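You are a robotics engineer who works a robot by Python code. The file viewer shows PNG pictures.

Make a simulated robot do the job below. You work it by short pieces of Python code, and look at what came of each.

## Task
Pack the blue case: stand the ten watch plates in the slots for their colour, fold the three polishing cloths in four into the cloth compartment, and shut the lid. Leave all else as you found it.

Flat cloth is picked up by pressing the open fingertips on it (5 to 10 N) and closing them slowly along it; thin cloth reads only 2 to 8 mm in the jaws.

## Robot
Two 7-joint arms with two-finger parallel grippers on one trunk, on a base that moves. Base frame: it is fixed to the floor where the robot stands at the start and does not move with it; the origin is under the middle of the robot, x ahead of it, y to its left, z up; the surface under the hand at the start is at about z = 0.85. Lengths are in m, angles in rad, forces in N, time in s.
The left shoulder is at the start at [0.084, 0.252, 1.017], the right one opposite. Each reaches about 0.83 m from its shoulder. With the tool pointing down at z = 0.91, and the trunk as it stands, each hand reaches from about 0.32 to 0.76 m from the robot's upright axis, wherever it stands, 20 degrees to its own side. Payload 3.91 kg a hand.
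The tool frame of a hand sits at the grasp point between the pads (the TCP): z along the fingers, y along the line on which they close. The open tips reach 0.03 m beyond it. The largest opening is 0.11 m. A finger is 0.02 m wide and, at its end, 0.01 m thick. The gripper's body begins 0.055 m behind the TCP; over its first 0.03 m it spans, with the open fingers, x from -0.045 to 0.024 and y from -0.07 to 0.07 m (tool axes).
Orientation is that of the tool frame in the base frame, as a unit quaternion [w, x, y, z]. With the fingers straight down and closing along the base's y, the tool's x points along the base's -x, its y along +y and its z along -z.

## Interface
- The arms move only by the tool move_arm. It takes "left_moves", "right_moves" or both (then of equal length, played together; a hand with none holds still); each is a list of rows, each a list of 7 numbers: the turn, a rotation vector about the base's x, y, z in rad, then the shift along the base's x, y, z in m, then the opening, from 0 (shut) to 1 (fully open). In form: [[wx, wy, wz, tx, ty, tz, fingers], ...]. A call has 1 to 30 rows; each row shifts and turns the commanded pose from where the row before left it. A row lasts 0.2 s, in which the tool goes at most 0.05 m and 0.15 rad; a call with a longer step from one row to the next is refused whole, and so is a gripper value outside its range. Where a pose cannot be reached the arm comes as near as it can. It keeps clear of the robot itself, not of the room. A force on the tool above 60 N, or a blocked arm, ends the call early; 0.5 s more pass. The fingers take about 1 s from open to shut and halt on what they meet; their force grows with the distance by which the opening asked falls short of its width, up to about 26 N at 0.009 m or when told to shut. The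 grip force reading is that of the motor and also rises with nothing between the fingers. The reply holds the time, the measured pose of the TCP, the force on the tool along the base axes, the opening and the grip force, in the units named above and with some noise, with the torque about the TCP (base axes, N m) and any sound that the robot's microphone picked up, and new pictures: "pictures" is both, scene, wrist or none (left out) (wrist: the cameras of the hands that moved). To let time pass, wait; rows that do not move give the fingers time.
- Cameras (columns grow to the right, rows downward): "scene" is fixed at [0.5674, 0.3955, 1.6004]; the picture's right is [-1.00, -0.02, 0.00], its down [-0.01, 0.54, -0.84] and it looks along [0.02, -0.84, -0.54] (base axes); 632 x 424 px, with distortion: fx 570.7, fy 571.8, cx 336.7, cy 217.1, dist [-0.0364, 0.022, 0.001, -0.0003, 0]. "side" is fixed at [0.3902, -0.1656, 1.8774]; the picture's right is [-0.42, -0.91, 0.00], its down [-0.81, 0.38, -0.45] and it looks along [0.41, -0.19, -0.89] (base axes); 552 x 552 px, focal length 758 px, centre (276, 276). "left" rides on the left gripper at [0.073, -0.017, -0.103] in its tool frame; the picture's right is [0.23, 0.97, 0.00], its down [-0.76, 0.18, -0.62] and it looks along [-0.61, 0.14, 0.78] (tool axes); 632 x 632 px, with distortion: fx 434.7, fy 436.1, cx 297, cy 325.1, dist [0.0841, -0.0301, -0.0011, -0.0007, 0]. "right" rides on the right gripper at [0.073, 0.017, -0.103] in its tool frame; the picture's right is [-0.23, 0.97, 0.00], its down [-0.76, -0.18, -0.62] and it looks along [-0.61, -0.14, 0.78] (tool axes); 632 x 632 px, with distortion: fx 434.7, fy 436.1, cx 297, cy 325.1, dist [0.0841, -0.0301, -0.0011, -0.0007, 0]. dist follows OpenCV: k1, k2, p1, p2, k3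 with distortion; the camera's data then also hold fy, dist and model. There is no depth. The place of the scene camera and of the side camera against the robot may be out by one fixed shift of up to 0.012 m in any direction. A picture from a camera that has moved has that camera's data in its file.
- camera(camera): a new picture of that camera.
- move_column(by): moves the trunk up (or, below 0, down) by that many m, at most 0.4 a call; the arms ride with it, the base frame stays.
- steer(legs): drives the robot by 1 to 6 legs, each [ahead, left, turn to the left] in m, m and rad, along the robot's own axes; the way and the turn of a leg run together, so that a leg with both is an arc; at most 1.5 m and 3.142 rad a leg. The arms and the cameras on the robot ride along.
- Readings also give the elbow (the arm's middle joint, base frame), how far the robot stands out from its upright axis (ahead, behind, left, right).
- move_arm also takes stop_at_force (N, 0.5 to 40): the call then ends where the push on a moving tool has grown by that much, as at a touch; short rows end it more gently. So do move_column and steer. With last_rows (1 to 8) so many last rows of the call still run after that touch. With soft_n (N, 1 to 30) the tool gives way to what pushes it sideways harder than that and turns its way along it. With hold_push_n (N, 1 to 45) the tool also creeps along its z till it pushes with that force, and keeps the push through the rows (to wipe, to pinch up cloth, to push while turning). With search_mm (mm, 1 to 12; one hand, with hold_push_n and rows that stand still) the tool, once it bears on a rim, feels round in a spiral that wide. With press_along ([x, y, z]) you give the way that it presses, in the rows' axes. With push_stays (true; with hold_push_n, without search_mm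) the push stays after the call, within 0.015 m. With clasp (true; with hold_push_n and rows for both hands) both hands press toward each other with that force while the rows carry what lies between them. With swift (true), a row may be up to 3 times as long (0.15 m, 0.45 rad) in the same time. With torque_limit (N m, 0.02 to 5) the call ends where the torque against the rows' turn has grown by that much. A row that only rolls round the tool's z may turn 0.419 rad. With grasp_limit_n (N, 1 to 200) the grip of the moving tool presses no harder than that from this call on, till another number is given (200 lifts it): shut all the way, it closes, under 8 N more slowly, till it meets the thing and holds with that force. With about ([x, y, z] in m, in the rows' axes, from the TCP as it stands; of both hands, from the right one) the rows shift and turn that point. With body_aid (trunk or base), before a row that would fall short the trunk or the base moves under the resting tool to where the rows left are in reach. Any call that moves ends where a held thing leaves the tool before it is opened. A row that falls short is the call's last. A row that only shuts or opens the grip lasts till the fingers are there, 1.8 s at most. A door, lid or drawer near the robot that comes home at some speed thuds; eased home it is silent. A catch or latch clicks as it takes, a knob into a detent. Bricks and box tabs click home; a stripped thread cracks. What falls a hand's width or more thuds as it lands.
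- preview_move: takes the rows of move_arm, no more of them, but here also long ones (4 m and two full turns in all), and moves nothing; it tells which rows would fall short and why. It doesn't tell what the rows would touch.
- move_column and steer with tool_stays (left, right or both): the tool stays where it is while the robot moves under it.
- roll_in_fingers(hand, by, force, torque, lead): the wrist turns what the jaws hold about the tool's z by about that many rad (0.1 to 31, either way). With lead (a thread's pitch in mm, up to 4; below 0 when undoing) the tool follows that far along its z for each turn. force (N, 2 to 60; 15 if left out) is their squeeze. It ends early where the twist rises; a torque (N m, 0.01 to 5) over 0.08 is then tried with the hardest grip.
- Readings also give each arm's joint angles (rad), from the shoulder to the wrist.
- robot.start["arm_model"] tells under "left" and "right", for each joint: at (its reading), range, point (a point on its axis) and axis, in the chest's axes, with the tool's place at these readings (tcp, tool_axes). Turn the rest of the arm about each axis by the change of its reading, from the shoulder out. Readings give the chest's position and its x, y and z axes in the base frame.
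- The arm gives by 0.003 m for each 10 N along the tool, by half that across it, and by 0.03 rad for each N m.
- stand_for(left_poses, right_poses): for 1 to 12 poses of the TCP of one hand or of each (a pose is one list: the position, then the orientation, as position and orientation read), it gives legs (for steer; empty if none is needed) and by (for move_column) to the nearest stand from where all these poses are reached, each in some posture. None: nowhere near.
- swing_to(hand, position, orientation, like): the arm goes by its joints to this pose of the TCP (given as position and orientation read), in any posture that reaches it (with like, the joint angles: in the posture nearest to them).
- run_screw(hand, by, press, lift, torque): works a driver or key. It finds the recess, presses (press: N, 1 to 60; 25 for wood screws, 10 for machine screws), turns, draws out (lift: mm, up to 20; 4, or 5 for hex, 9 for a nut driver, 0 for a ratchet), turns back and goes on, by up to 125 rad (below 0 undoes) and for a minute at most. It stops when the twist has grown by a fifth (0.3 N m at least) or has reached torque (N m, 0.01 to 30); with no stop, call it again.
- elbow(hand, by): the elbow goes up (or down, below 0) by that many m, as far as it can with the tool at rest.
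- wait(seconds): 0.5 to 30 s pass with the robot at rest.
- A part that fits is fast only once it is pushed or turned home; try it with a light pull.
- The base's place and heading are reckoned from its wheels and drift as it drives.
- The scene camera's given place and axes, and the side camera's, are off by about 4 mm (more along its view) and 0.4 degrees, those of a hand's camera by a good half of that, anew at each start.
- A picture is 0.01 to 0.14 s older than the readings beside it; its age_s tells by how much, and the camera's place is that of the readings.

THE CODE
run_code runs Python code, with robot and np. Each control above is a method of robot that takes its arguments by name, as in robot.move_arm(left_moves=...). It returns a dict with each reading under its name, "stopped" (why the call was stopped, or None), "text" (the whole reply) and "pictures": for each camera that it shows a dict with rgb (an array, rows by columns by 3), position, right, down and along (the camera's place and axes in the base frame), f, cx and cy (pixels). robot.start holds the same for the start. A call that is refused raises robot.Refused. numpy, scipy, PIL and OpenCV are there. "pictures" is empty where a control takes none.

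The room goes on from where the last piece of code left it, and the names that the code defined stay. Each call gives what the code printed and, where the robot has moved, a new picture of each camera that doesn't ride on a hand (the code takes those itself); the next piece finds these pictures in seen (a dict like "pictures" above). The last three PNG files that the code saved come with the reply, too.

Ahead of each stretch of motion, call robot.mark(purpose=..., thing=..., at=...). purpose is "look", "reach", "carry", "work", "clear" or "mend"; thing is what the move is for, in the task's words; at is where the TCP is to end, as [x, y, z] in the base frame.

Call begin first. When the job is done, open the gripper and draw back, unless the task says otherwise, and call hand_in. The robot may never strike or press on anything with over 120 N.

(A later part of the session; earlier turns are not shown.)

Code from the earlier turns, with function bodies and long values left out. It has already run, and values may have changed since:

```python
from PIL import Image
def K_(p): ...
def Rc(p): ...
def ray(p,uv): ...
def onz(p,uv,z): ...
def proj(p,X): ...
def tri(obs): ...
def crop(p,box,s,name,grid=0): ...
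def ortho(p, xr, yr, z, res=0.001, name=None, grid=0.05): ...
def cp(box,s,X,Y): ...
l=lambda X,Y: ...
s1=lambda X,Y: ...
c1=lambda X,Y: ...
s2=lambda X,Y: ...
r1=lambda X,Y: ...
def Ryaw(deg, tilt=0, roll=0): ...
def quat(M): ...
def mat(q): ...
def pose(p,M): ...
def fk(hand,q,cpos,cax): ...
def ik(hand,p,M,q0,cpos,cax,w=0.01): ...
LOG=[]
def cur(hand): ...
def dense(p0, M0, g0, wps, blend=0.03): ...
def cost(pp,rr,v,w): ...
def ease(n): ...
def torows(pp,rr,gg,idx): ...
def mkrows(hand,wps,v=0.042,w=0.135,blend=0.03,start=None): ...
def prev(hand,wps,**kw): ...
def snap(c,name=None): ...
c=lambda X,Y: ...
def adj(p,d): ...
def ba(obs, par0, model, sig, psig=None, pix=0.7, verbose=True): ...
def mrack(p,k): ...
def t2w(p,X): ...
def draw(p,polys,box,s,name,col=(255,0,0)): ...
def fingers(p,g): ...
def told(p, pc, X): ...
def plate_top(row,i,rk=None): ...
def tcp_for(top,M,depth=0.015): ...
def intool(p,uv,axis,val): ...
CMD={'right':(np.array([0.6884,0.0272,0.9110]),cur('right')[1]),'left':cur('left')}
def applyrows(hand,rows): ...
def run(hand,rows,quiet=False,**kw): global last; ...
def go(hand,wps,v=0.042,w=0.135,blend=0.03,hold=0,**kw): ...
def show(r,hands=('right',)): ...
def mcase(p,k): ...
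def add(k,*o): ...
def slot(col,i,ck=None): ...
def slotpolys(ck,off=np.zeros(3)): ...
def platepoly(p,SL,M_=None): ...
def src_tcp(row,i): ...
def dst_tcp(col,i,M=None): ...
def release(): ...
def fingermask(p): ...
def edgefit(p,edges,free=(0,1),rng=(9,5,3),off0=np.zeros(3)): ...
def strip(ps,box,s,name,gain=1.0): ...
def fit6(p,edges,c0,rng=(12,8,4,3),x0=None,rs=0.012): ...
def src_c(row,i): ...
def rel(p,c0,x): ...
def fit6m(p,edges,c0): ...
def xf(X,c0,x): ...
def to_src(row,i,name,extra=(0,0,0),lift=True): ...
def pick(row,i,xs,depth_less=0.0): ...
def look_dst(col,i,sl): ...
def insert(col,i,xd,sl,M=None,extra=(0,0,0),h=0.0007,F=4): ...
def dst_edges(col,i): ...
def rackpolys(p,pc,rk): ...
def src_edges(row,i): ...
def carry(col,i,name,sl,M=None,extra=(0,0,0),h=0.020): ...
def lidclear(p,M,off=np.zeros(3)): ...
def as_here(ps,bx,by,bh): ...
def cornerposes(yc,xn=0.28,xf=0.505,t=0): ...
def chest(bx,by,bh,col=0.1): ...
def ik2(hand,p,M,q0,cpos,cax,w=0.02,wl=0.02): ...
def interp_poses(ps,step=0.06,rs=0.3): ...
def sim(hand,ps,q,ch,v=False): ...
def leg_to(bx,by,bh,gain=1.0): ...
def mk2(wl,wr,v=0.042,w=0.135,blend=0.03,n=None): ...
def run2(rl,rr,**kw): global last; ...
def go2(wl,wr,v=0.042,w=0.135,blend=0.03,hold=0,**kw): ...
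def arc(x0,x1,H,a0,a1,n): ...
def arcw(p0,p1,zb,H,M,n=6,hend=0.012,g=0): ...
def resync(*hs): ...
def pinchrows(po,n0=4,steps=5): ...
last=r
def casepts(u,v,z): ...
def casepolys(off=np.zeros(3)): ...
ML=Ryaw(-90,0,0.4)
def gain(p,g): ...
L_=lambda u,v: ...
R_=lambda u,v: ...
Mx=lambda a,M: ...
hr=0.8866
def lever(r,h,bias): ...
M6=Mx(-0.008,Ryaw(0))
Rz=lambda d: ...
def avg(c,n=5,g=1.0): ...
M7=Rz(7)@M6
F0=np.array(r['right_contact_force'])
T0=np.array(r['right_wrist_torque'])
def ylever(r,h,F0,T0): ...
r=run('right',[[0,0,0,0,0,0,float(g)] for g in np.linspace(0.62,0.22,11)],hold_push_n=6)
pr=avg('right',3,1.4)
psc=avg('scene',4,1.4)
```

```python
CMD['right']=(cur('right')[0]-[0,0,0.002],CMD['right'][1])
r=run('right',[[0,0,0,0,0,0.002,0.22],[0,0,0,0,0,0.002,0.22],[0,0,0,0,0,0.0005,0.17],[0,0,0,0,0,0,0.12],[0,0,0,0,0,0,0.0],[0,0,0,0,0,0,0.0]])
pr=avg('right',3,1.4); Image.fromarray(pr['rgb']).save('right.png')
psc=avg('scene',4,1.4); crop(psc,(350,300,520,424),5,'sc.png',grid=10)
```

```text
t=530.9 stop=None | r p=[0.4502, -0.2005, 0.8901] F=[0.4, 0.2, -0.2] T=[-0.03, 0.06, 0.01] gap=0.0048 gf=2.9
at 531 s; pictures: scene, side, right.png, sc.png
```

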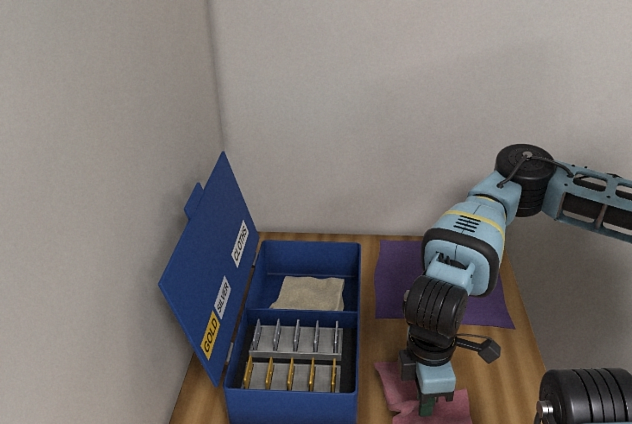

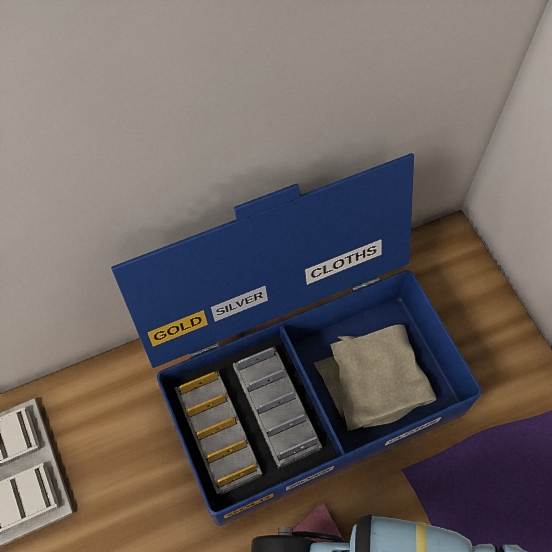

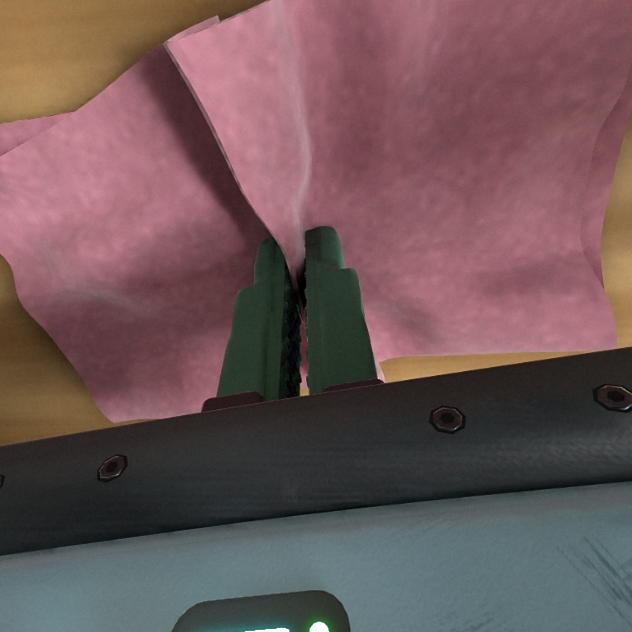

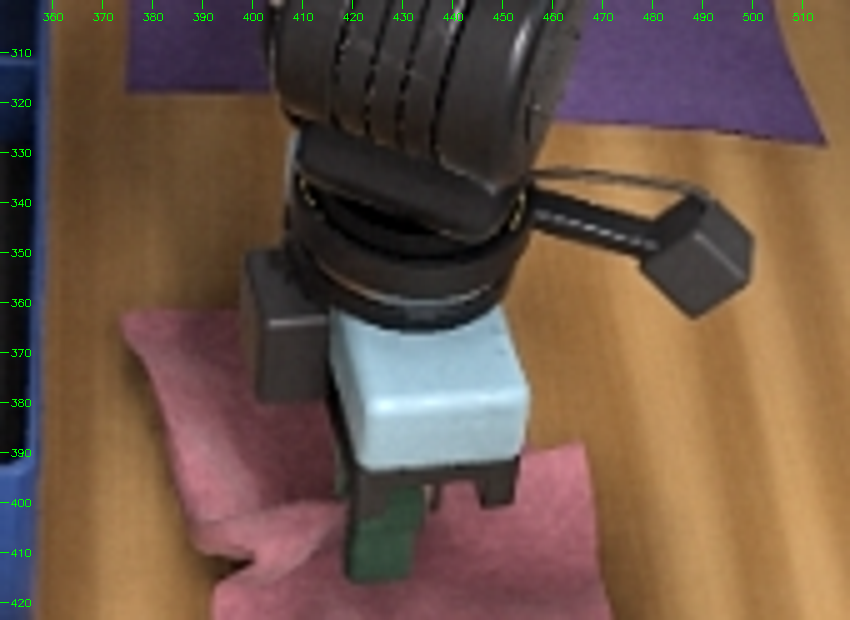

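```python
print(last['text'])
print({k:v for k,v in last.items() if k not in ('text','pictures')}.keys())
for q in LOG:
    if abs(q['time']-485.7)<0.06 or abs(q['time']-500.7)<0.06 or abs(q['time']-173.1)<0.06 or abs(q['time']-217.1)<0.06:
        print('---');print('\n'.join(l for l in q['text'].split('\n') if not any(l.startswith(s) for s in ('left_','right_','chest','robot x','stands','trunk'))))
ts=[(round(q['time'],1),q.get('left_finger_gap'),q.get('left_grip_force'),q.get('right_finger_gap'),q.get('right_grip_force')) for q in LOG]
for i,t in enumerate(ts):
    if i and ((t[3] and t[3]<0.012 and ts[i-1][3]>0.012) or (t[1] and t[1]<0.012 and ts[i-1][1]>0.012)): print(ts[i-1],t,ts[i+1] if i+1<len(ts) else '')
```

```text
time: 530.9
left_position: [0.3599, 0.0607, 0.9985]
left_orientation: [-0.004, 0.706, 0.708, 0.001]
left_contact_force: [0.0, 0.7, 0.0]
left_mean force: [0.07, 0.65, 0.0]
left_wrist_torque: [-0.09, -0.01, 0.01]
left_finger_gap: 0.0326
left_grip_force: 0.1
left_joint angles: [2.276, 0.621, -1.555, 2.072, 1.784, -1.614, -0.054]
left_elbow: [0.314, 0.364, 1.1711]
right_position: [0.4502, -0.2005, 0.8901]
right_orientation: [-0.001, -0.061, 0.998, -0.002]
right_contact_force: [0.4, 0.2, -0.2]
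right_mean force: [0.42, 0.24, -0.15]
right_wrist_torque: [-0.03, 0.06, 0.01]
right_finger_gap: 0.0048
right_grip_force: 2.9
right_joint angles: [2.182, 0.536, -1.813, 1.702, 1.641, -1.377, 0.969]
right_elbow: [0.2841, -0.454, 1.1381]
right joints allow a turn about the tool's z of: [2.269, -3.84]
trunk travel left (down, up): [-0.377, 0.137]
robot x, y, heading: [-0.0611, -0.0369, -0.058]
stands out: [0.57, 0.3, 0.48, 0.47]
chest position: [-0.0097, -0.0395, 1.122]
chest axes: [[0.8746, -0.0508, -0.4821], [0.0579, 0.9983, 0.0], [0.4813, -0.0279, 0.8761]]
dict_keys(['stopped', 'time', 'left_position', 'left_orientation', 'left_contact_force', 'left_mean force', 'left_wrist_torque', 'left_finger_gap', 'left_grip_force', 'left_joint angles', 'left_elbow', 'right_position', 'right_orientation', 'right_contact_force', 'right_mean force', 'right_wrist_torque', 'right_finger_gap', 'right_grip_force', 'right_joint angles', 'right_elbow', "right joints allow a turn about the tool's z of", 'trunk travel left (down, up)', 'robot x, y, heading', 'stands out', 'chest position', 'chest axes'])
---
time: 173.1
right joints allow a turn about the tool's z of: [1.92, -4.189]
---
time: 217.1
left joints allow a turn about the tool's z of: [3.316, -2.618]
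right joints allow a turn about the tool's z of: [3.491, -2.443]
---
time: 485.7
left joints allow a turn about the tool's z of: [3.142, -2.793]
---
time: 500.7
left joints allow a turn about the tool's z of: [2.967, -2.793]
(7.6, 0.1101, 0.1, 0.0189, 0.1) (8.6, 0.1101, 0.1, 0.0013, 26.0) (11.8, 0.1101, 0.0, 0.0013, 25.6)
(20.3, 0.1101, 0.0, 0.0163, 0.0) (20.8, 0.1101, 0.0, 0.0016, 25.9) (24.5, 0.1101, 0.1, 0.0013, 25.5)
(31.5, 0.1101, 0.1, 0.0163, 0.0) (32.1, 0.1101, 0.1, 0.0016, 26.5) (36.1, 0.1101, 0.1, 0.0013, 25.4)
(42.7, 0.1101, 0.2, 0.0163, 0.2) (43.2, 0.1101, 0.2, 0.0013, 26.0) (46.9, 0.1101, 0.1, 0.0013, 25.8)
(56.5, 0.1101, 0.0, 0.0163, 0.1) (57.1, 0.1101, 0.1, 0.0016, 26.3) (60.5, 0.1101, 0.1, 0.0013, 25.3)
(66.8, 0.1101, 0.0, 0.0163, 0.1) (67.8, 0.1101, 0.1, 0.0013, 25.9) (72.0, 0.1101, 0.1, 0.0013, 25.7)
(78.3, 0.1101, 0.1, 0.0163, 0.2) (78.9, 0.1101, 0.0, 0.0013, 25.7) (82.3, 0.1101, 0.2, 0.0013, 25.6)
(88.8, 0.1101, 0.0, 0.0163, 0.1) (89.3, 0.1101, 0.0, 0.0016, 26.0) (93.0, 0.1101, 0.0, 0.0013, 25.8)
(99.6, 0.1101, 0.1, 0.0163, 0.0) (100.2, 0.1101, 0.1, 0.0016, 25.9) (103.7, 0.1101, 0.0, 0.0013, 25.6)
(110.4, 0.1101, 0.0, 0.0163, 0.1) (110.9, 0.1101, 0.1, 0.0016, 25.8) (114.5, 0.1101, 0.0, 0.0013, 26.1)
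(129.6, 0.033, 0.0, 0.0342, 0.1) (137.0, 0.0029, 5.9, 0.0026, 21.8) (139.1, 0.0026, 5.1, 0.0026, 21.9)
(153.5, 0.033, 0.0, 0.033, 0.4) (160.5, 0.033, 0.1, 0.0026, 7.4) (162.0, 0.033, 0.0, 0.0026, 7.1)
(166.7, 0.033, 0.0, 0.0461, 0.0) (173.1, 0.033, 0.1, 0.0038, 4.6) (174.7, 0.033, 0.1, 0.0035, 3.0)
(185.0, 0.033, 0.1, 0.0358, 1.1) (187.3, 0.033, 0.1, 0.0038, 25.6) (188.7, 0.033, 0.1, 0.0035, 25.6)
(210.4, 0.0326, 0.1, 0.033, 0.1) (217.1, 0.0026, 16.3, 0.0051, 1.6) (219.6, 0.0026, 16.2, 0.0026, 25.9)
(234.9, 0.0342, 0.1, 0.0346, 0.0) (241.3, 0.0083, 3.0, 0.0077, 3.0) (242.3, 0.0026, 17.8, 0.0022, 19.7)
(257.0, 0.0333, 0.1, 0.0342, 0.2) (258.7, 0.0022, 26.2, 0.0035, 26.3) (259.3, 0.0022, 25.9, 0.0035, 26.0)
(266.1, 0.0022, 26.3, 0.0336, 0.1) (267.7, 0.0022, 25.8, 0.0026, 26.5) (268.8, 0.0022, 26.1, 0.0022, 25.9)
(281.8, 0.0342, 0.1, 0.0346, 0.1) (283.2, 0.0342, 0.0, 0.0086, 0.1) (284.3, 0.0346, 0.1, 0.0086, 0.1)
(286.7, 0.0346, 0.2, 0.0365, 0.0) (293.5, 0.0035, 3.4, 0.0035, 3.0) (294.5, 0.0022, 26.1, 0.0026, 25.7)
(308.5, 0.0333, 0.0, 0.0464, 0.2) (315.2, 0.0333, 0.1, 0.0048, 4.7) (316.3, 0.0333, 0.0, 0.0026, 26.2)
(327.3, 0.0333, 0.0, 0.0298, 0.0) (329.2, 0.0333, 0.0, 0.0102, 26.4) (329.8, 0.0333, 0.1, 0.0099, 25.0)
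(341.8, 0.0333, 0.0, 0.0358, 0.2) (343.4, 0.0333, 0.0, 0.0035, 16.1) (344.5, 0.0333, 0.0, 0.0035, 15.9)
(367.8, 0.0323, 0.2, 0.0035, 16.1) (369.9, 0.0042, 26.2, 0.0035, 16.3) (370.6, 0.0042, 26.2, 0.0035, 16.5)
(384.8, 0.032, 0.1, 0.0333, 0.1) (390.8, 0.0026, 26.1, 0.0058, 3.2) (391.7, 0.0026, 25.8, 0.0026, 25.6)
(406.3, 0.0346, 0.1, 0.0346, 0.0) (412.5, 0.0022, 26.1, 0.0058, 3.3) (414.1, 0.0022, 26.2, 0.0022, 26.0)
(427.7, 0.0342, 0.1, 0.072, 0.2) (430.7, 0.0342, 0.0, 0.0083, 26.1) (431.6, 0.0342, 0.0, 0.008, 26.2)
(454.3, 0.0342, 0.0, 0.0298, 0.0) (456.4, 0.0342, 0.1, 0.0022, 25.6) (457.2, 0.0342, 0.0, 0.0022, 26.0)
(479.6, 0.0342, 0.0, 0.0019, 26.0) (485.7, 0.0045, 4.8, 0.0019, 26.3) (487.1, 0.0042, 3.8, 0.0019, 26.1)
(494.6, 0.0304, 0.0, 0.0019, 25.8) (500.7, 0.0022, 4.3, 0.0019, 26.2) (501.2, 0.0022, 3.8, 0.0019, 26.4)
(524.4, 0.0326, 0.1, 0.024, 0.4) (530.9, 0.0326, 0.1, 0.0048, 2.9)
at 531 s; pictures: none, as the robot has not moved
```

```python
r=run('right',[[0,0,0,0,0,0.001,0]]*3+[[0,0,0,0,0,0,0]])
pr=avg('right',3,1.4); Image.fromarray(pr['rgb']).save('right.png')
```

```text
t=531.9 stop=None | r p=[0.4501, -0.2005, 0.8931] F=[0.5, 0.4, -0.4] T=[-0.05, 0.07, 0.01] gap=0.0048 gf=3.0
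at 532 s; pictures: scene, side, right.png
```

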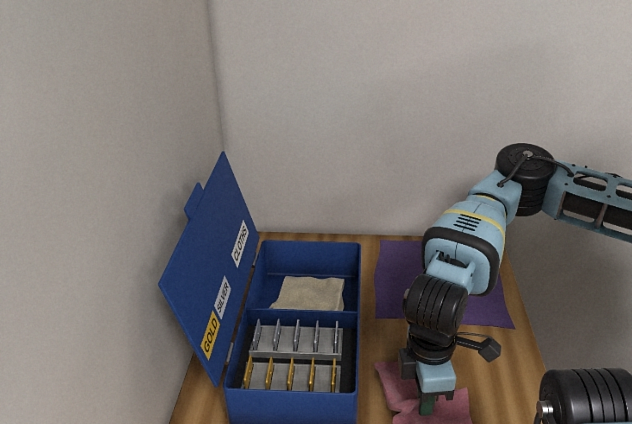

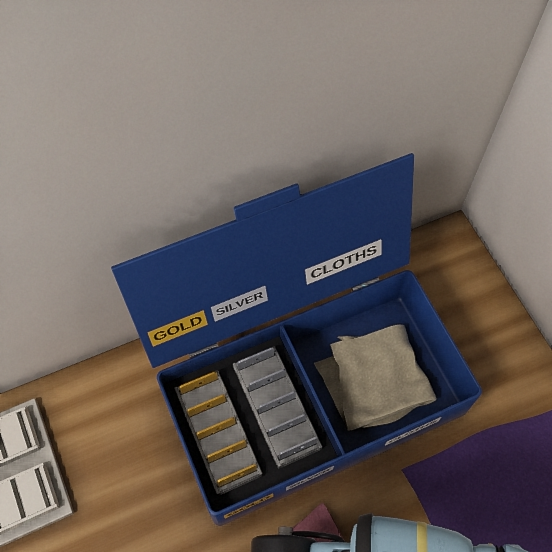

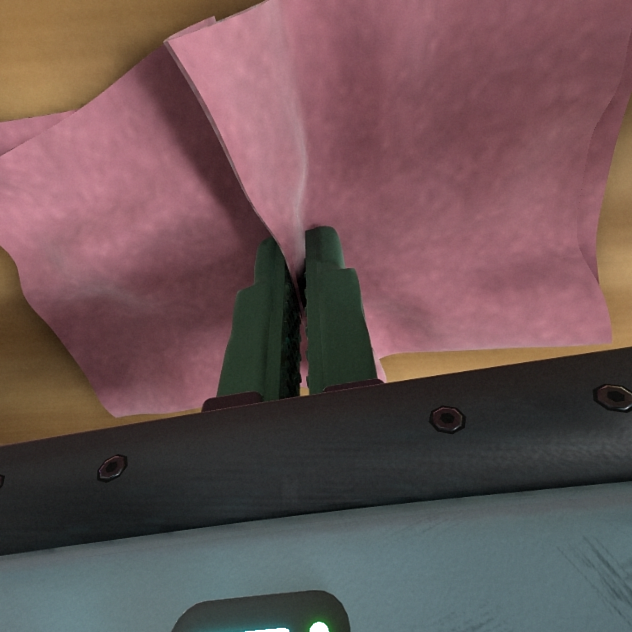

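```python
r=run('right',[[0,0,0,0,0,-0.002,0],[0,0,0,0,0,-0.001,0.11],[0,0,0,0,0,0,0.11]],grasp_limit_n=200)
r=run('right',[[0,0,0,0,0,0,0],[0,0,0,0,0,0,0]])
pr=avg('right',3,1.4); Image.fromarray(pr['rgb']).save('right.png')
```

```text
t=532.6 stop=None | r p=[0.4501, -0.2006, 0.8893] F=[0.6, 0.4, -0.2] T=[-0.04, 0.09, 0.01] gap=0.0118 gf=0.1
t=533.8 stop=None | r p=[0.4501, -0.2004, 0.89] F=[0.7, 0.4, 0.1] T=[-0.04, 0.09, 0.01] gap=0.0038 gf=26.4
at 534 s; pictures: scene, side, right.png
```

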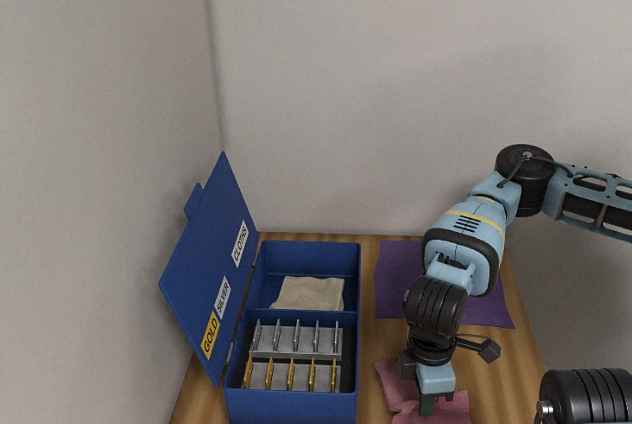

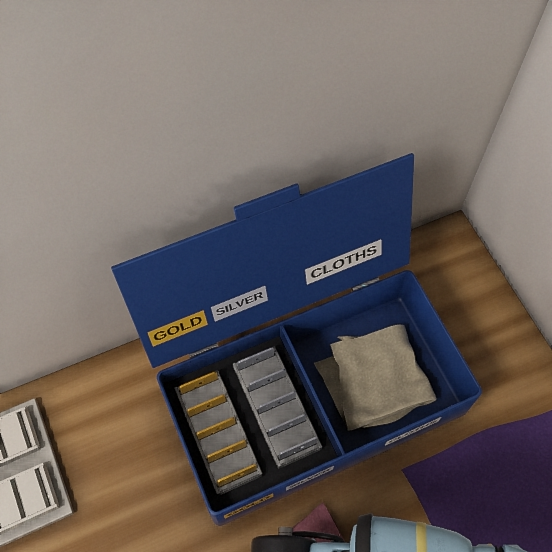

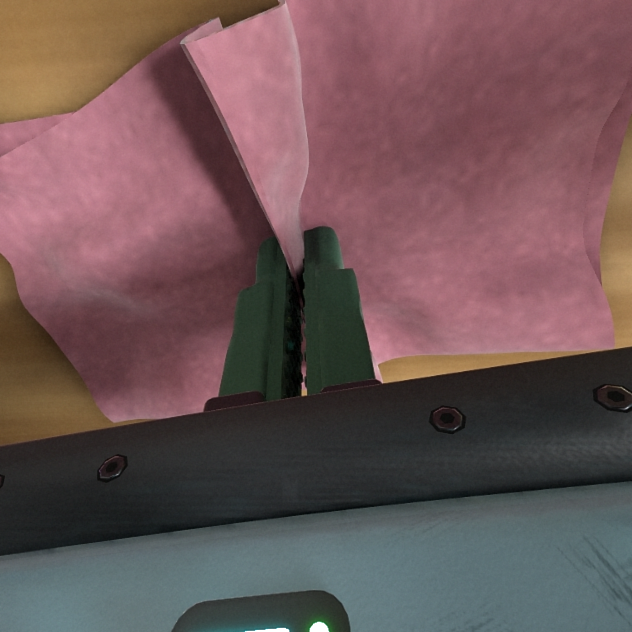

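```python
robot.mark(purpose='work',thing='pink polishing cloth',at=[0.45,-0.20,hr+0.125])
r=go('right',[((0.450,-0.200,hr+0.06),M7,0)],v=0.012,hold=1)
pr=avg('right',2,1.4); Image.fromarray(pr['rgb']).save('right.png')
psc=avg('scene',4,1.4); crop(psc,(350,300,520,424),5,'sc.png',grid=10)
```

```text
t=535.3 stop=None | r p=[0.4494, -0.2004, 0.9462] F=[0.4, 0.5, -0.2] T=[-0.05, 0.06, 0.0] gap=0.0038 gf=26.7
at 535 s; pictures: scene, side, right.png, sc.png
```

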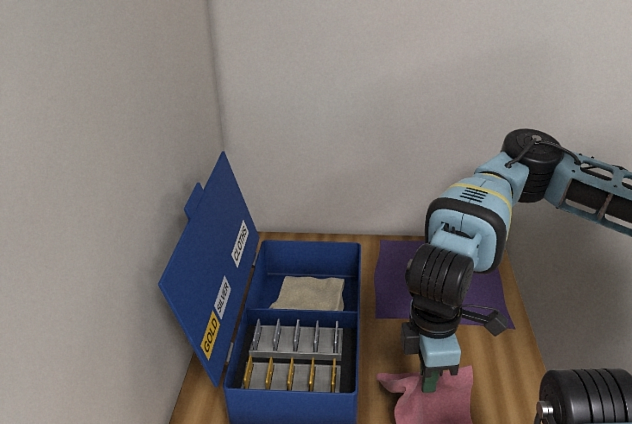

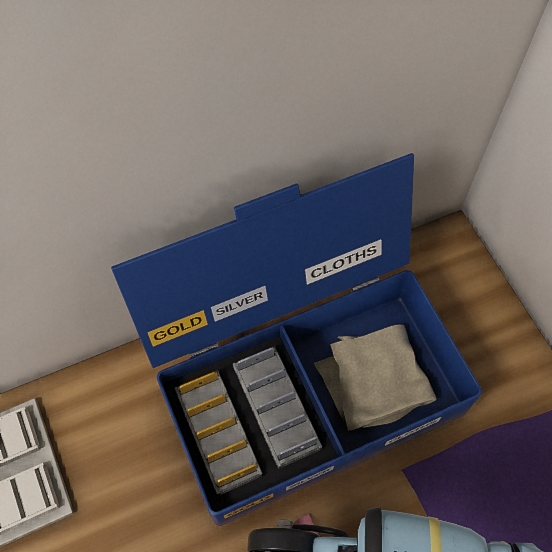

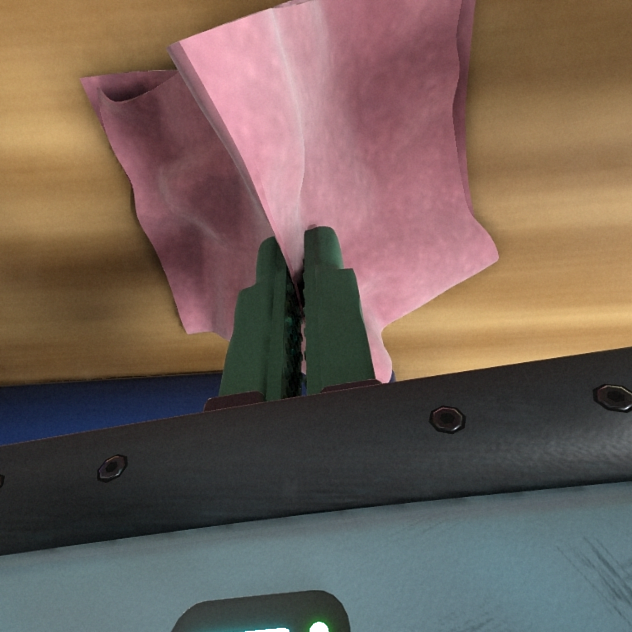

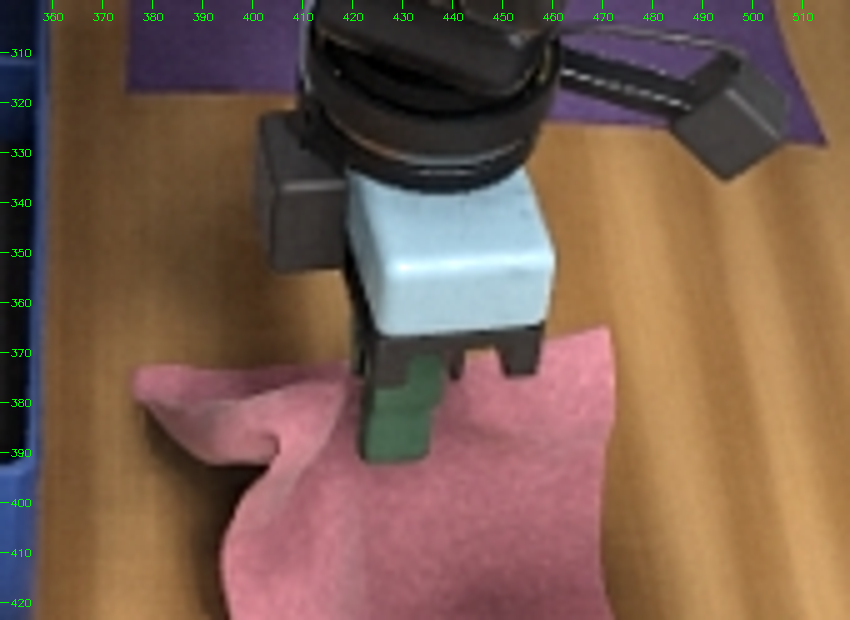

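```python
r=go('right',[((0.450,-0.205,hr+0.132),M7,0)],v=0.014,hold=2)
pr=avg('right',2,1.4); Image.fromarray(pr['rgb']).save('right.png')
psc=avg('scene',4,1.4); crop(psc,(350,280,520,424),5,'sc.png',grid=10)
```

```text
t=537.2 stop=None | r p=[0.4499, -0.2048, 1.018] F=[0.5, 0.1, -0.2] T=[0.0, 0.08, 0.0] gap=0.0038 gf=25.7
at 538 s; pictures: scene, side, right.png, sc.png
```

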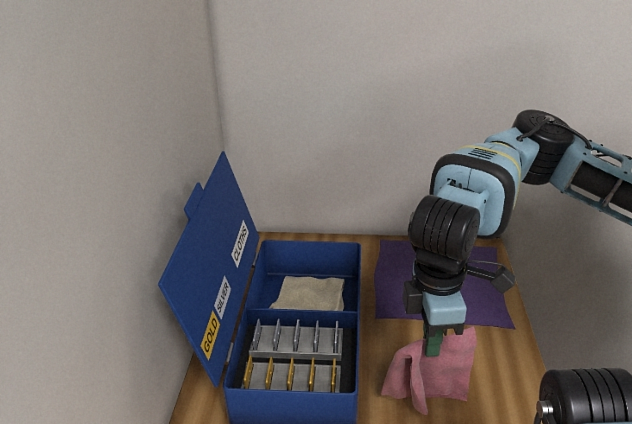

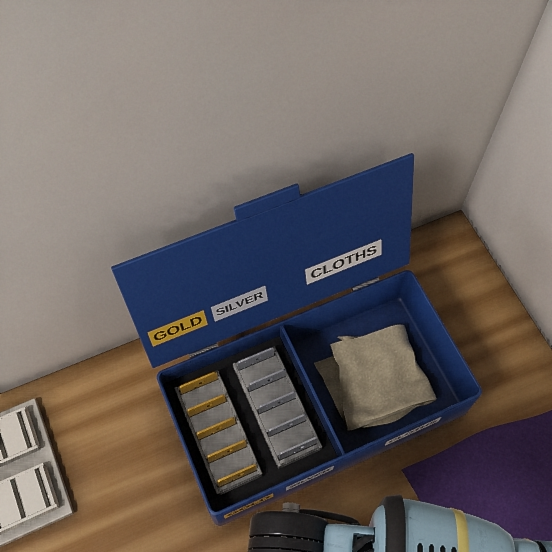

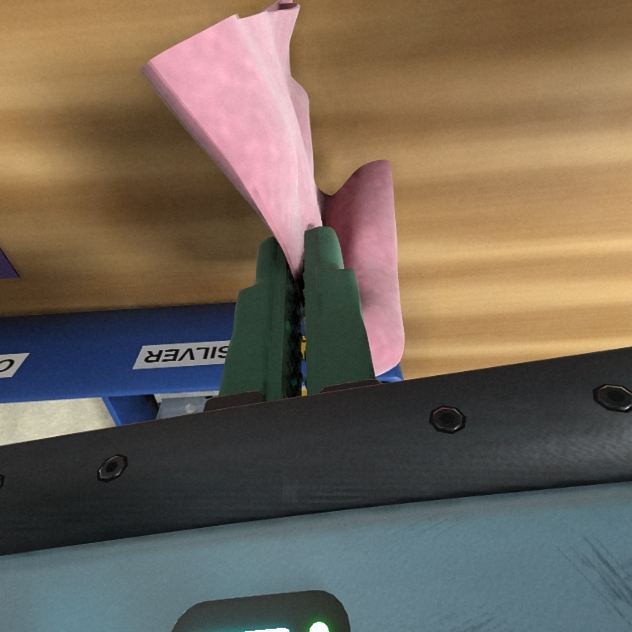

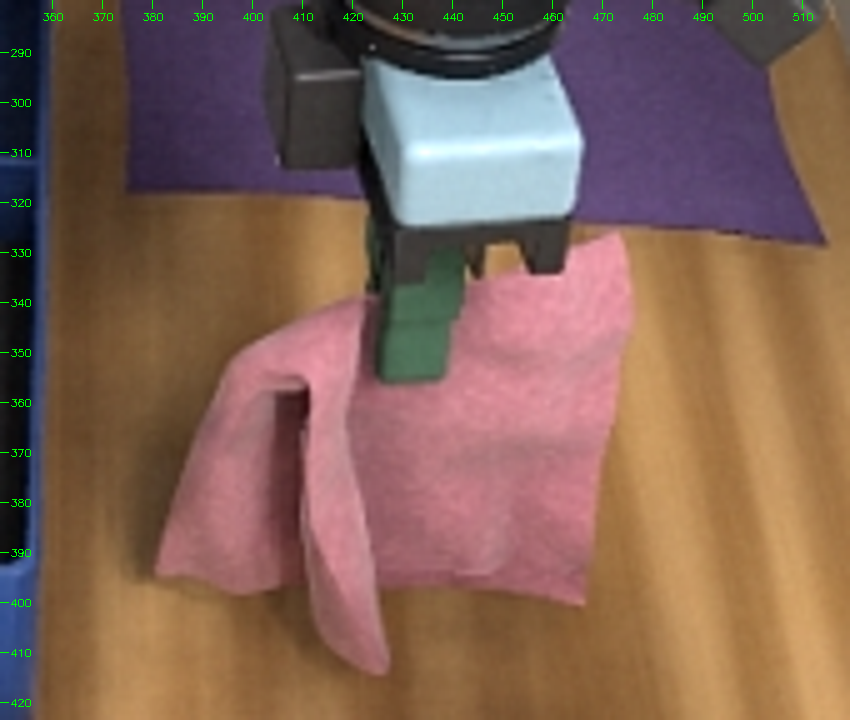

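```python
Md=Ryaw(-1,-11)
wp=[((0.48,-0.28,1.09),Ryaw(4,-2),0),((0.58,-0.385,1.118),Ryaw(0,-7),0),((0.630,-0.395,1.085),Md,0),((0.632,-0.39,1.035),Md,0)]
wp2=[((0.633,-0.382,1.012),Md,0),((0.635,-0.394,0.998),Md,0),((0.635,-0.426,0.971),Md,0),((0.635,-0.482,0.915),Ryaw(-1,-13),0)]
rows=mkrows('right',wp+wp2,v=0.03); print(len(rows),robot.preview_move(right_moves=rows)['text'])
```

```text
19 every row is in reach
at 538 s; pictures: scene, side
```

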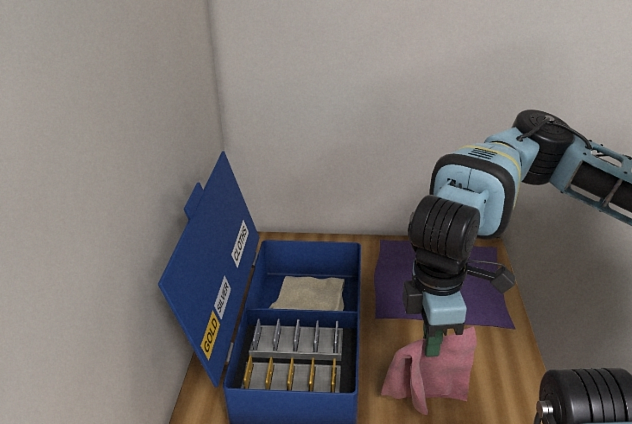

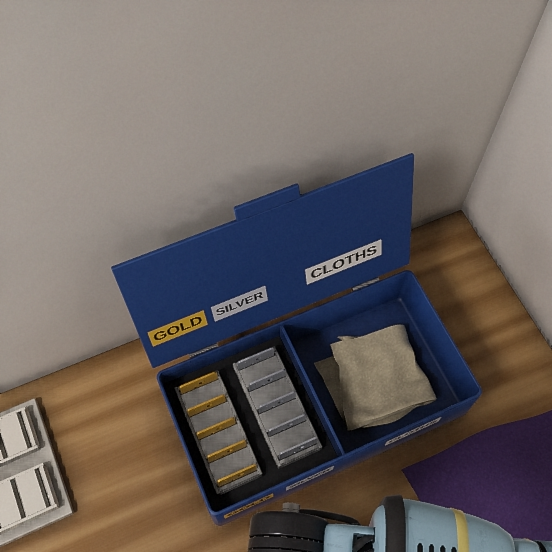

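```python
robot.mark(purpose='carry',thing='pink polishing cloth',at=[0.635,-0.482,0.915])
wp=[((0.46,-0.26,1.11),Ryaw(5,-1),0),((0.58,-0.385,1.12),Ryaw(0,-7),0),((0.630,-0.395,1.09),Md,0),((0.632,-0.392,1.04),Md,0)]
r=go('right',wp,v=0.026,hold=2)
pr=avg('right',2,1.4); Image.fromarray(pr['rgb']).save('right.png')
psc=avg('scene',4,1.4); crop(psc,(220,200,400,380),5,'sc.png',grid=10)
```

```text
t=541.6 stop=None | r p=[0.6318, -0.3917, 1.0397] F=[0.4, 0.6, -0.3] T=[-0.05, 0.05, 0.03] gap=0.0038 gf=26.2
at 542 s; pictures: scene, side, right.png, sc.png
```

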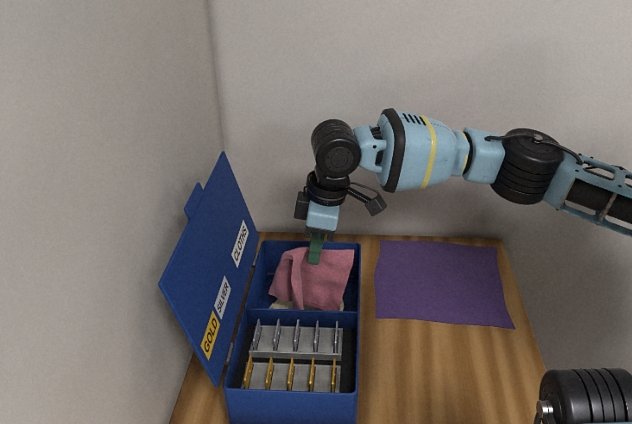

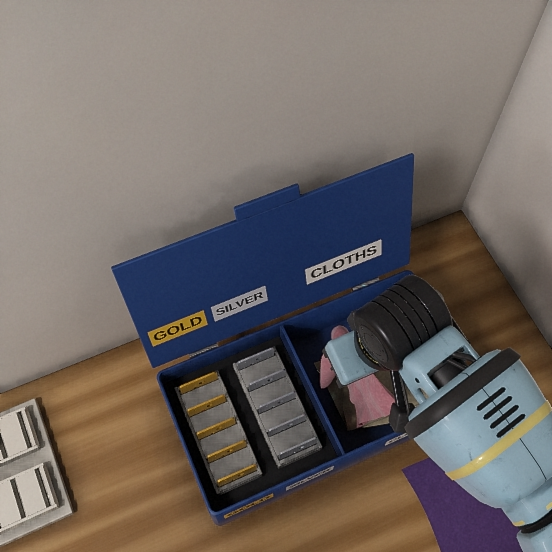

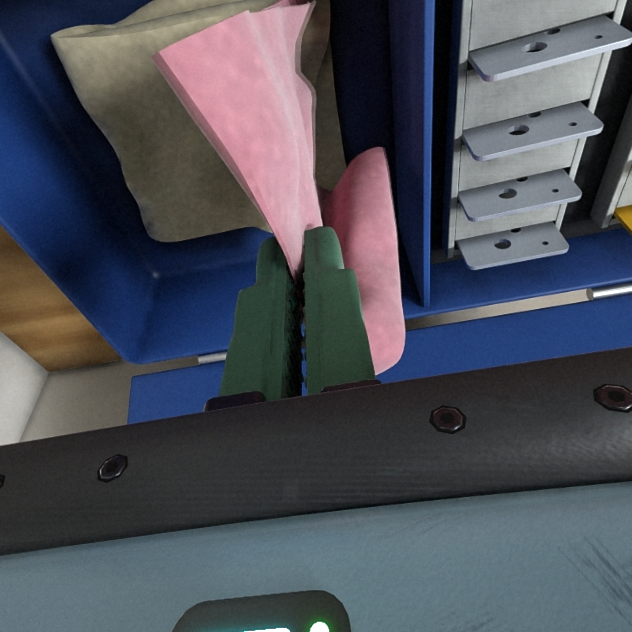

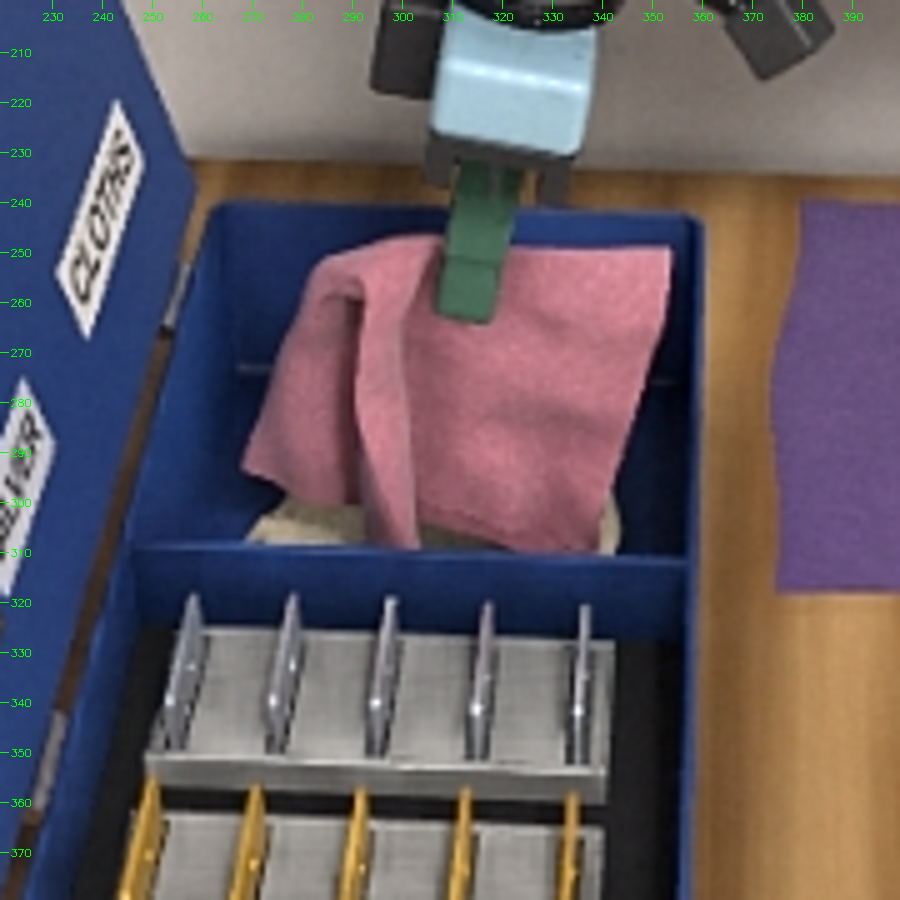

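```python
Me=Ryaw(-1,-13)
wp2=[((0.645,-0.386,1.028),Me,0),((0.643,-0.386,1.012),Me,0),((0.636,-0.397,0.998),Me,0),((0.632,-0.428,0.972),Me,0)]
prev('right',wp2)
r=go('right',wp2,v=0.013,blend=0.01,hold=1)
pr=avg('right',2,1.4); Image.fromarray(pr['rgb']).save('right.png')
psc=avg('scene',4,1.4); crop(psc,(220,200,400,380),5,'sc.png',grid=10)
```

```text
4 every row is in reach
t=544.4 stop=None | r p=[0.6321, -0.4278, 0.972] F=[0.7, 0.3, -0.3] T=[-0.03, 0.09, 0.04] gap=0.0038 gf=26.3
at 544 s; pictures: scene, side, right.png, sc.png
```

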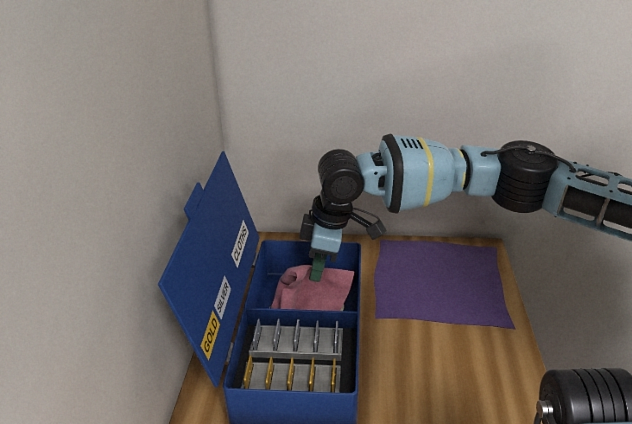

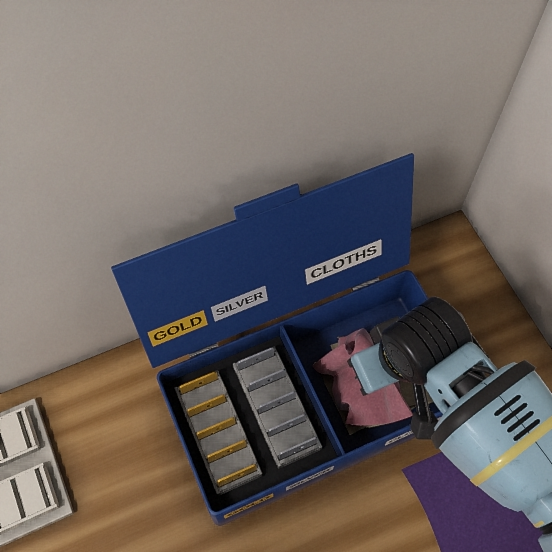

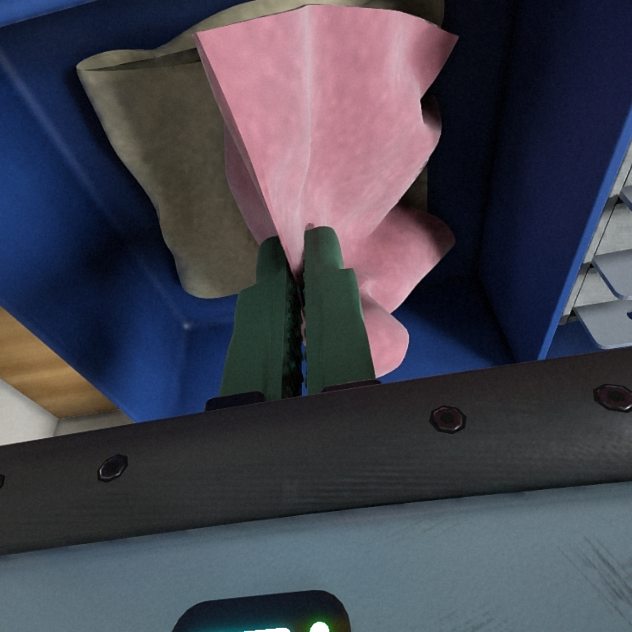

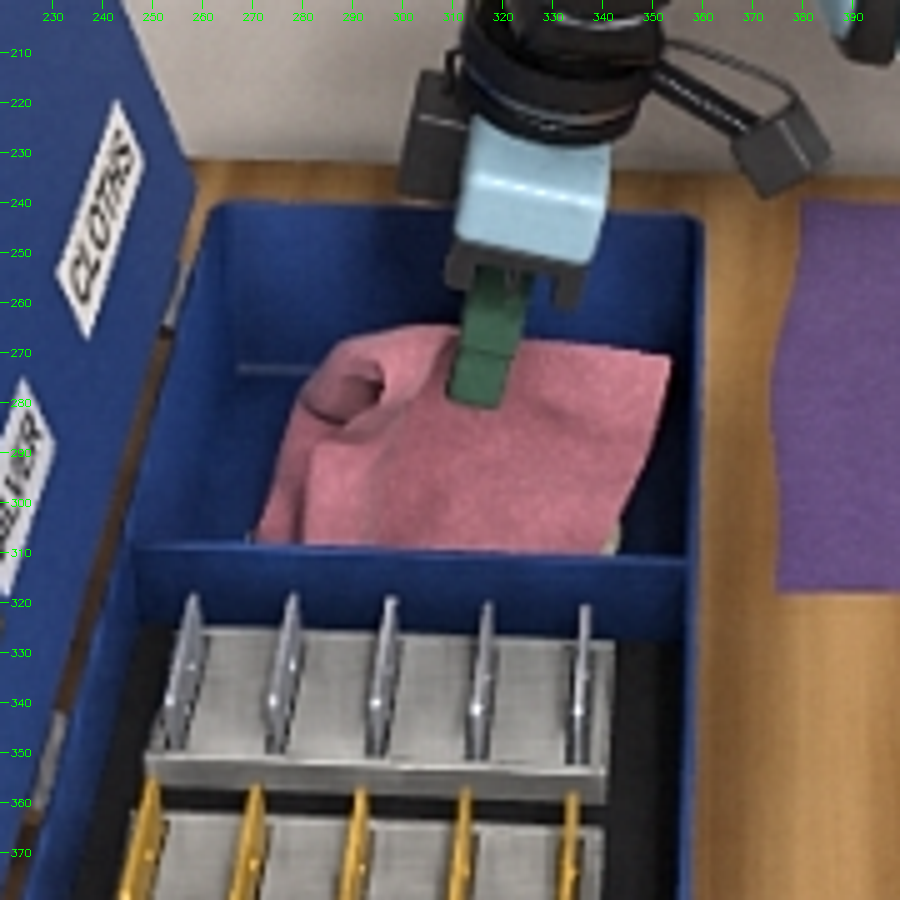

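```python
wp3=[((0.632,-0.458,0.948),Me,0),((0.632,-0.486,0.914),Me,0)]
r=go('right',wp3,v=0.013,blend=0.01,hold=1)
pr=avg('right',2,1.4); Image.fromarray(pr['rgb']).save('right.png')
psc=avg('scene',4,1.4); crop(psc,(220,200,400,380),5,'sc.png',grid=10)
psd=avg('side',3,1.3); crop(psd,(270,260,500,470),4,'sd.png')
```

```text
t=546.4 stop=None | r p=[0.6324, -0.4853, 0.9138] F=[0.8, 0.6, 0.5] T=[-0.03, 0.1, 0.03] gap=0.0038 gf=26.3
at 546 s; pictures: scene, side, right.png, sc.png, sd.png
```

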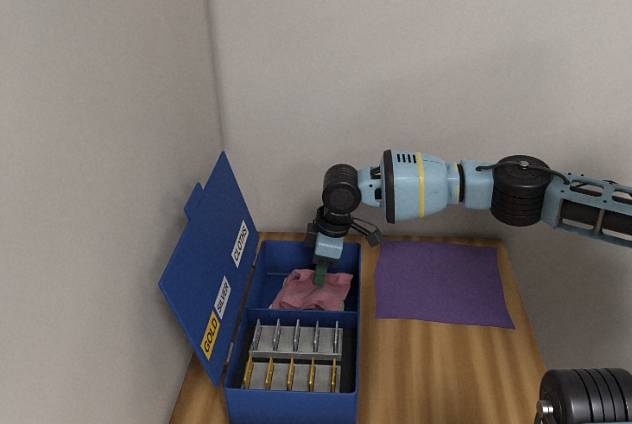

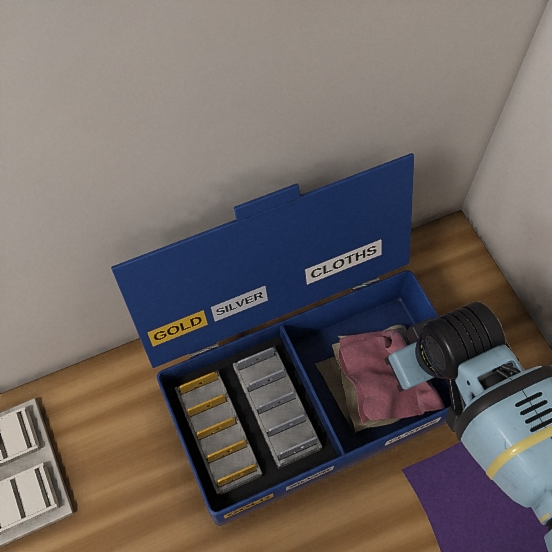

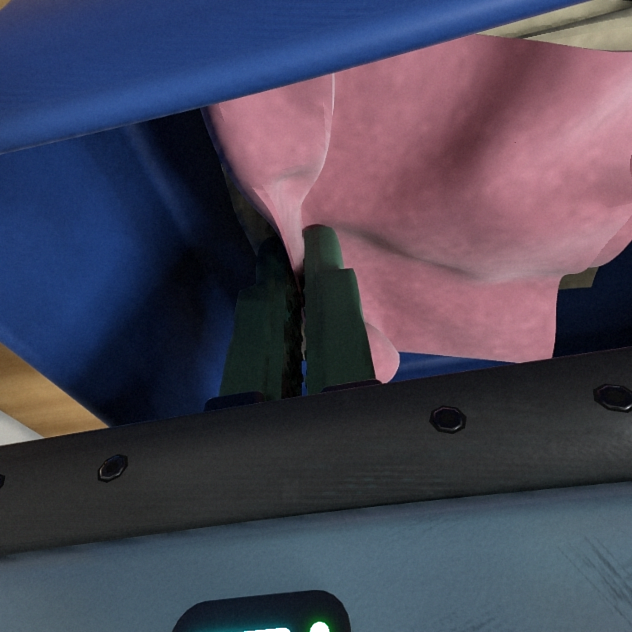

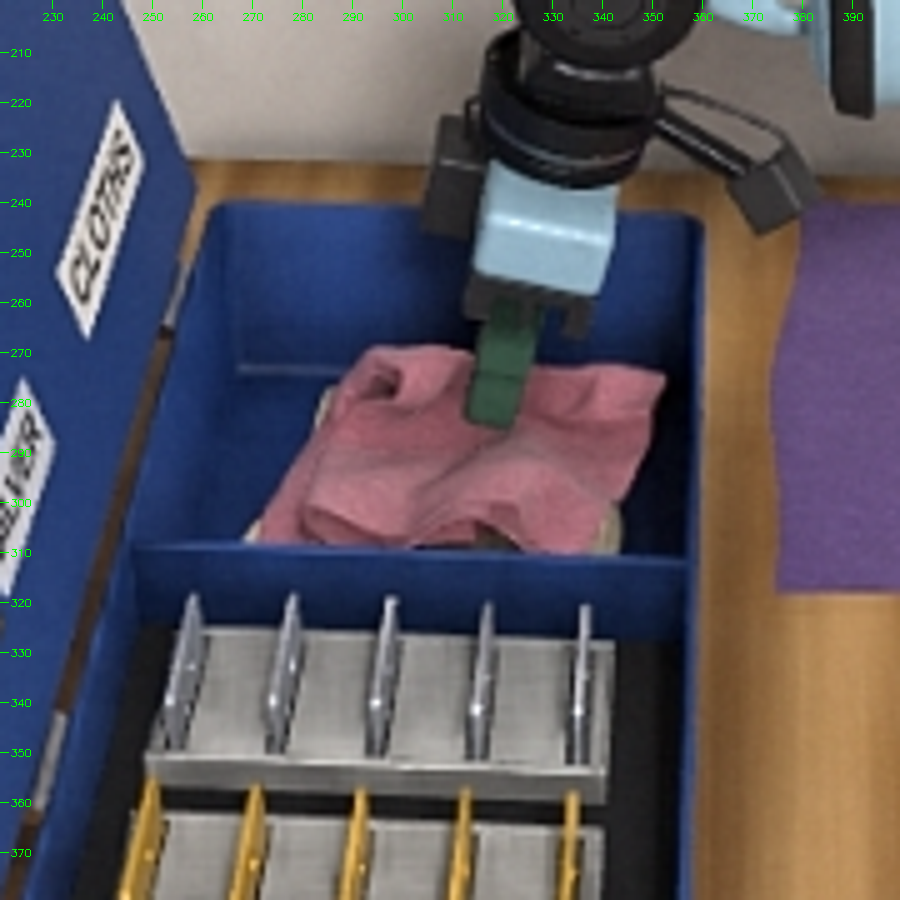

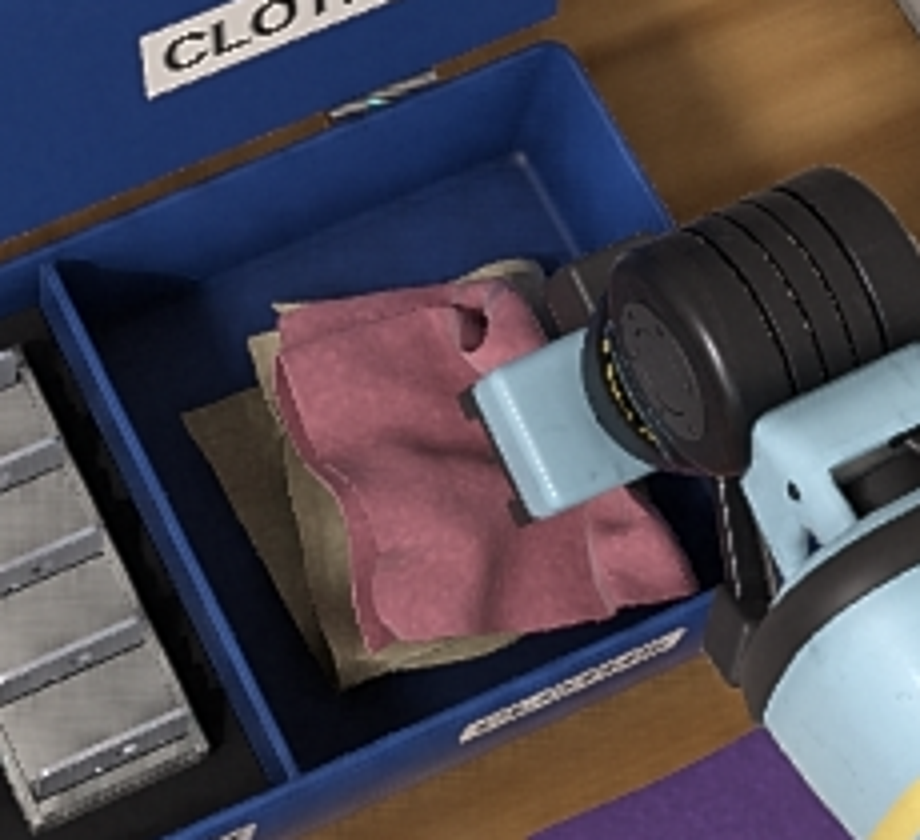

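```python
robot.mark(purpose='clear',thing='pink polishing cloth',at=[0.56,-0.43,1.05])
r=run('right',[[0,0,0,0,0,0,0.14]])
r=go('right',[((0.632,-0.499,0.914),Me,0.14),((0.629,-0.498,0.945),Me,0.14),((0.615,-0.475,1.0),Me,0.2),((0.57,-0.44,1.035),Ryaw(5,-8),0.3)],v=0.025,blend=0.005,hold=1)
pr=avg('right',2,1.4); Image.fromarray(pr['rgb']).save('right.png')
psc=avg('scene',4,1.4); crop(psc,(220,200,400,380),5,'sc.png',grid=10)
psd=avg('side',3,1.3); crop(psd,(270,260,500,470),4,'sd.png')
```

```text
t=551.6 stop=None | r p=[0.6322, -0.4857, 0.9136] F=[0.6, 0.2, -0.1] T=[-0.03, 0.08, 0.0] gap=0.0160 gf=0.1
t=553.6 stop=None | r p=[0.57, -0.4394, 1.0348] F=[0.6, 0.6, -0.5] T=[-0.07, 0.06, 0.01] gap=0.0314 gf=0.2
at 554 s; pictures: scene, side, right.png, sc.png, sd.png
```

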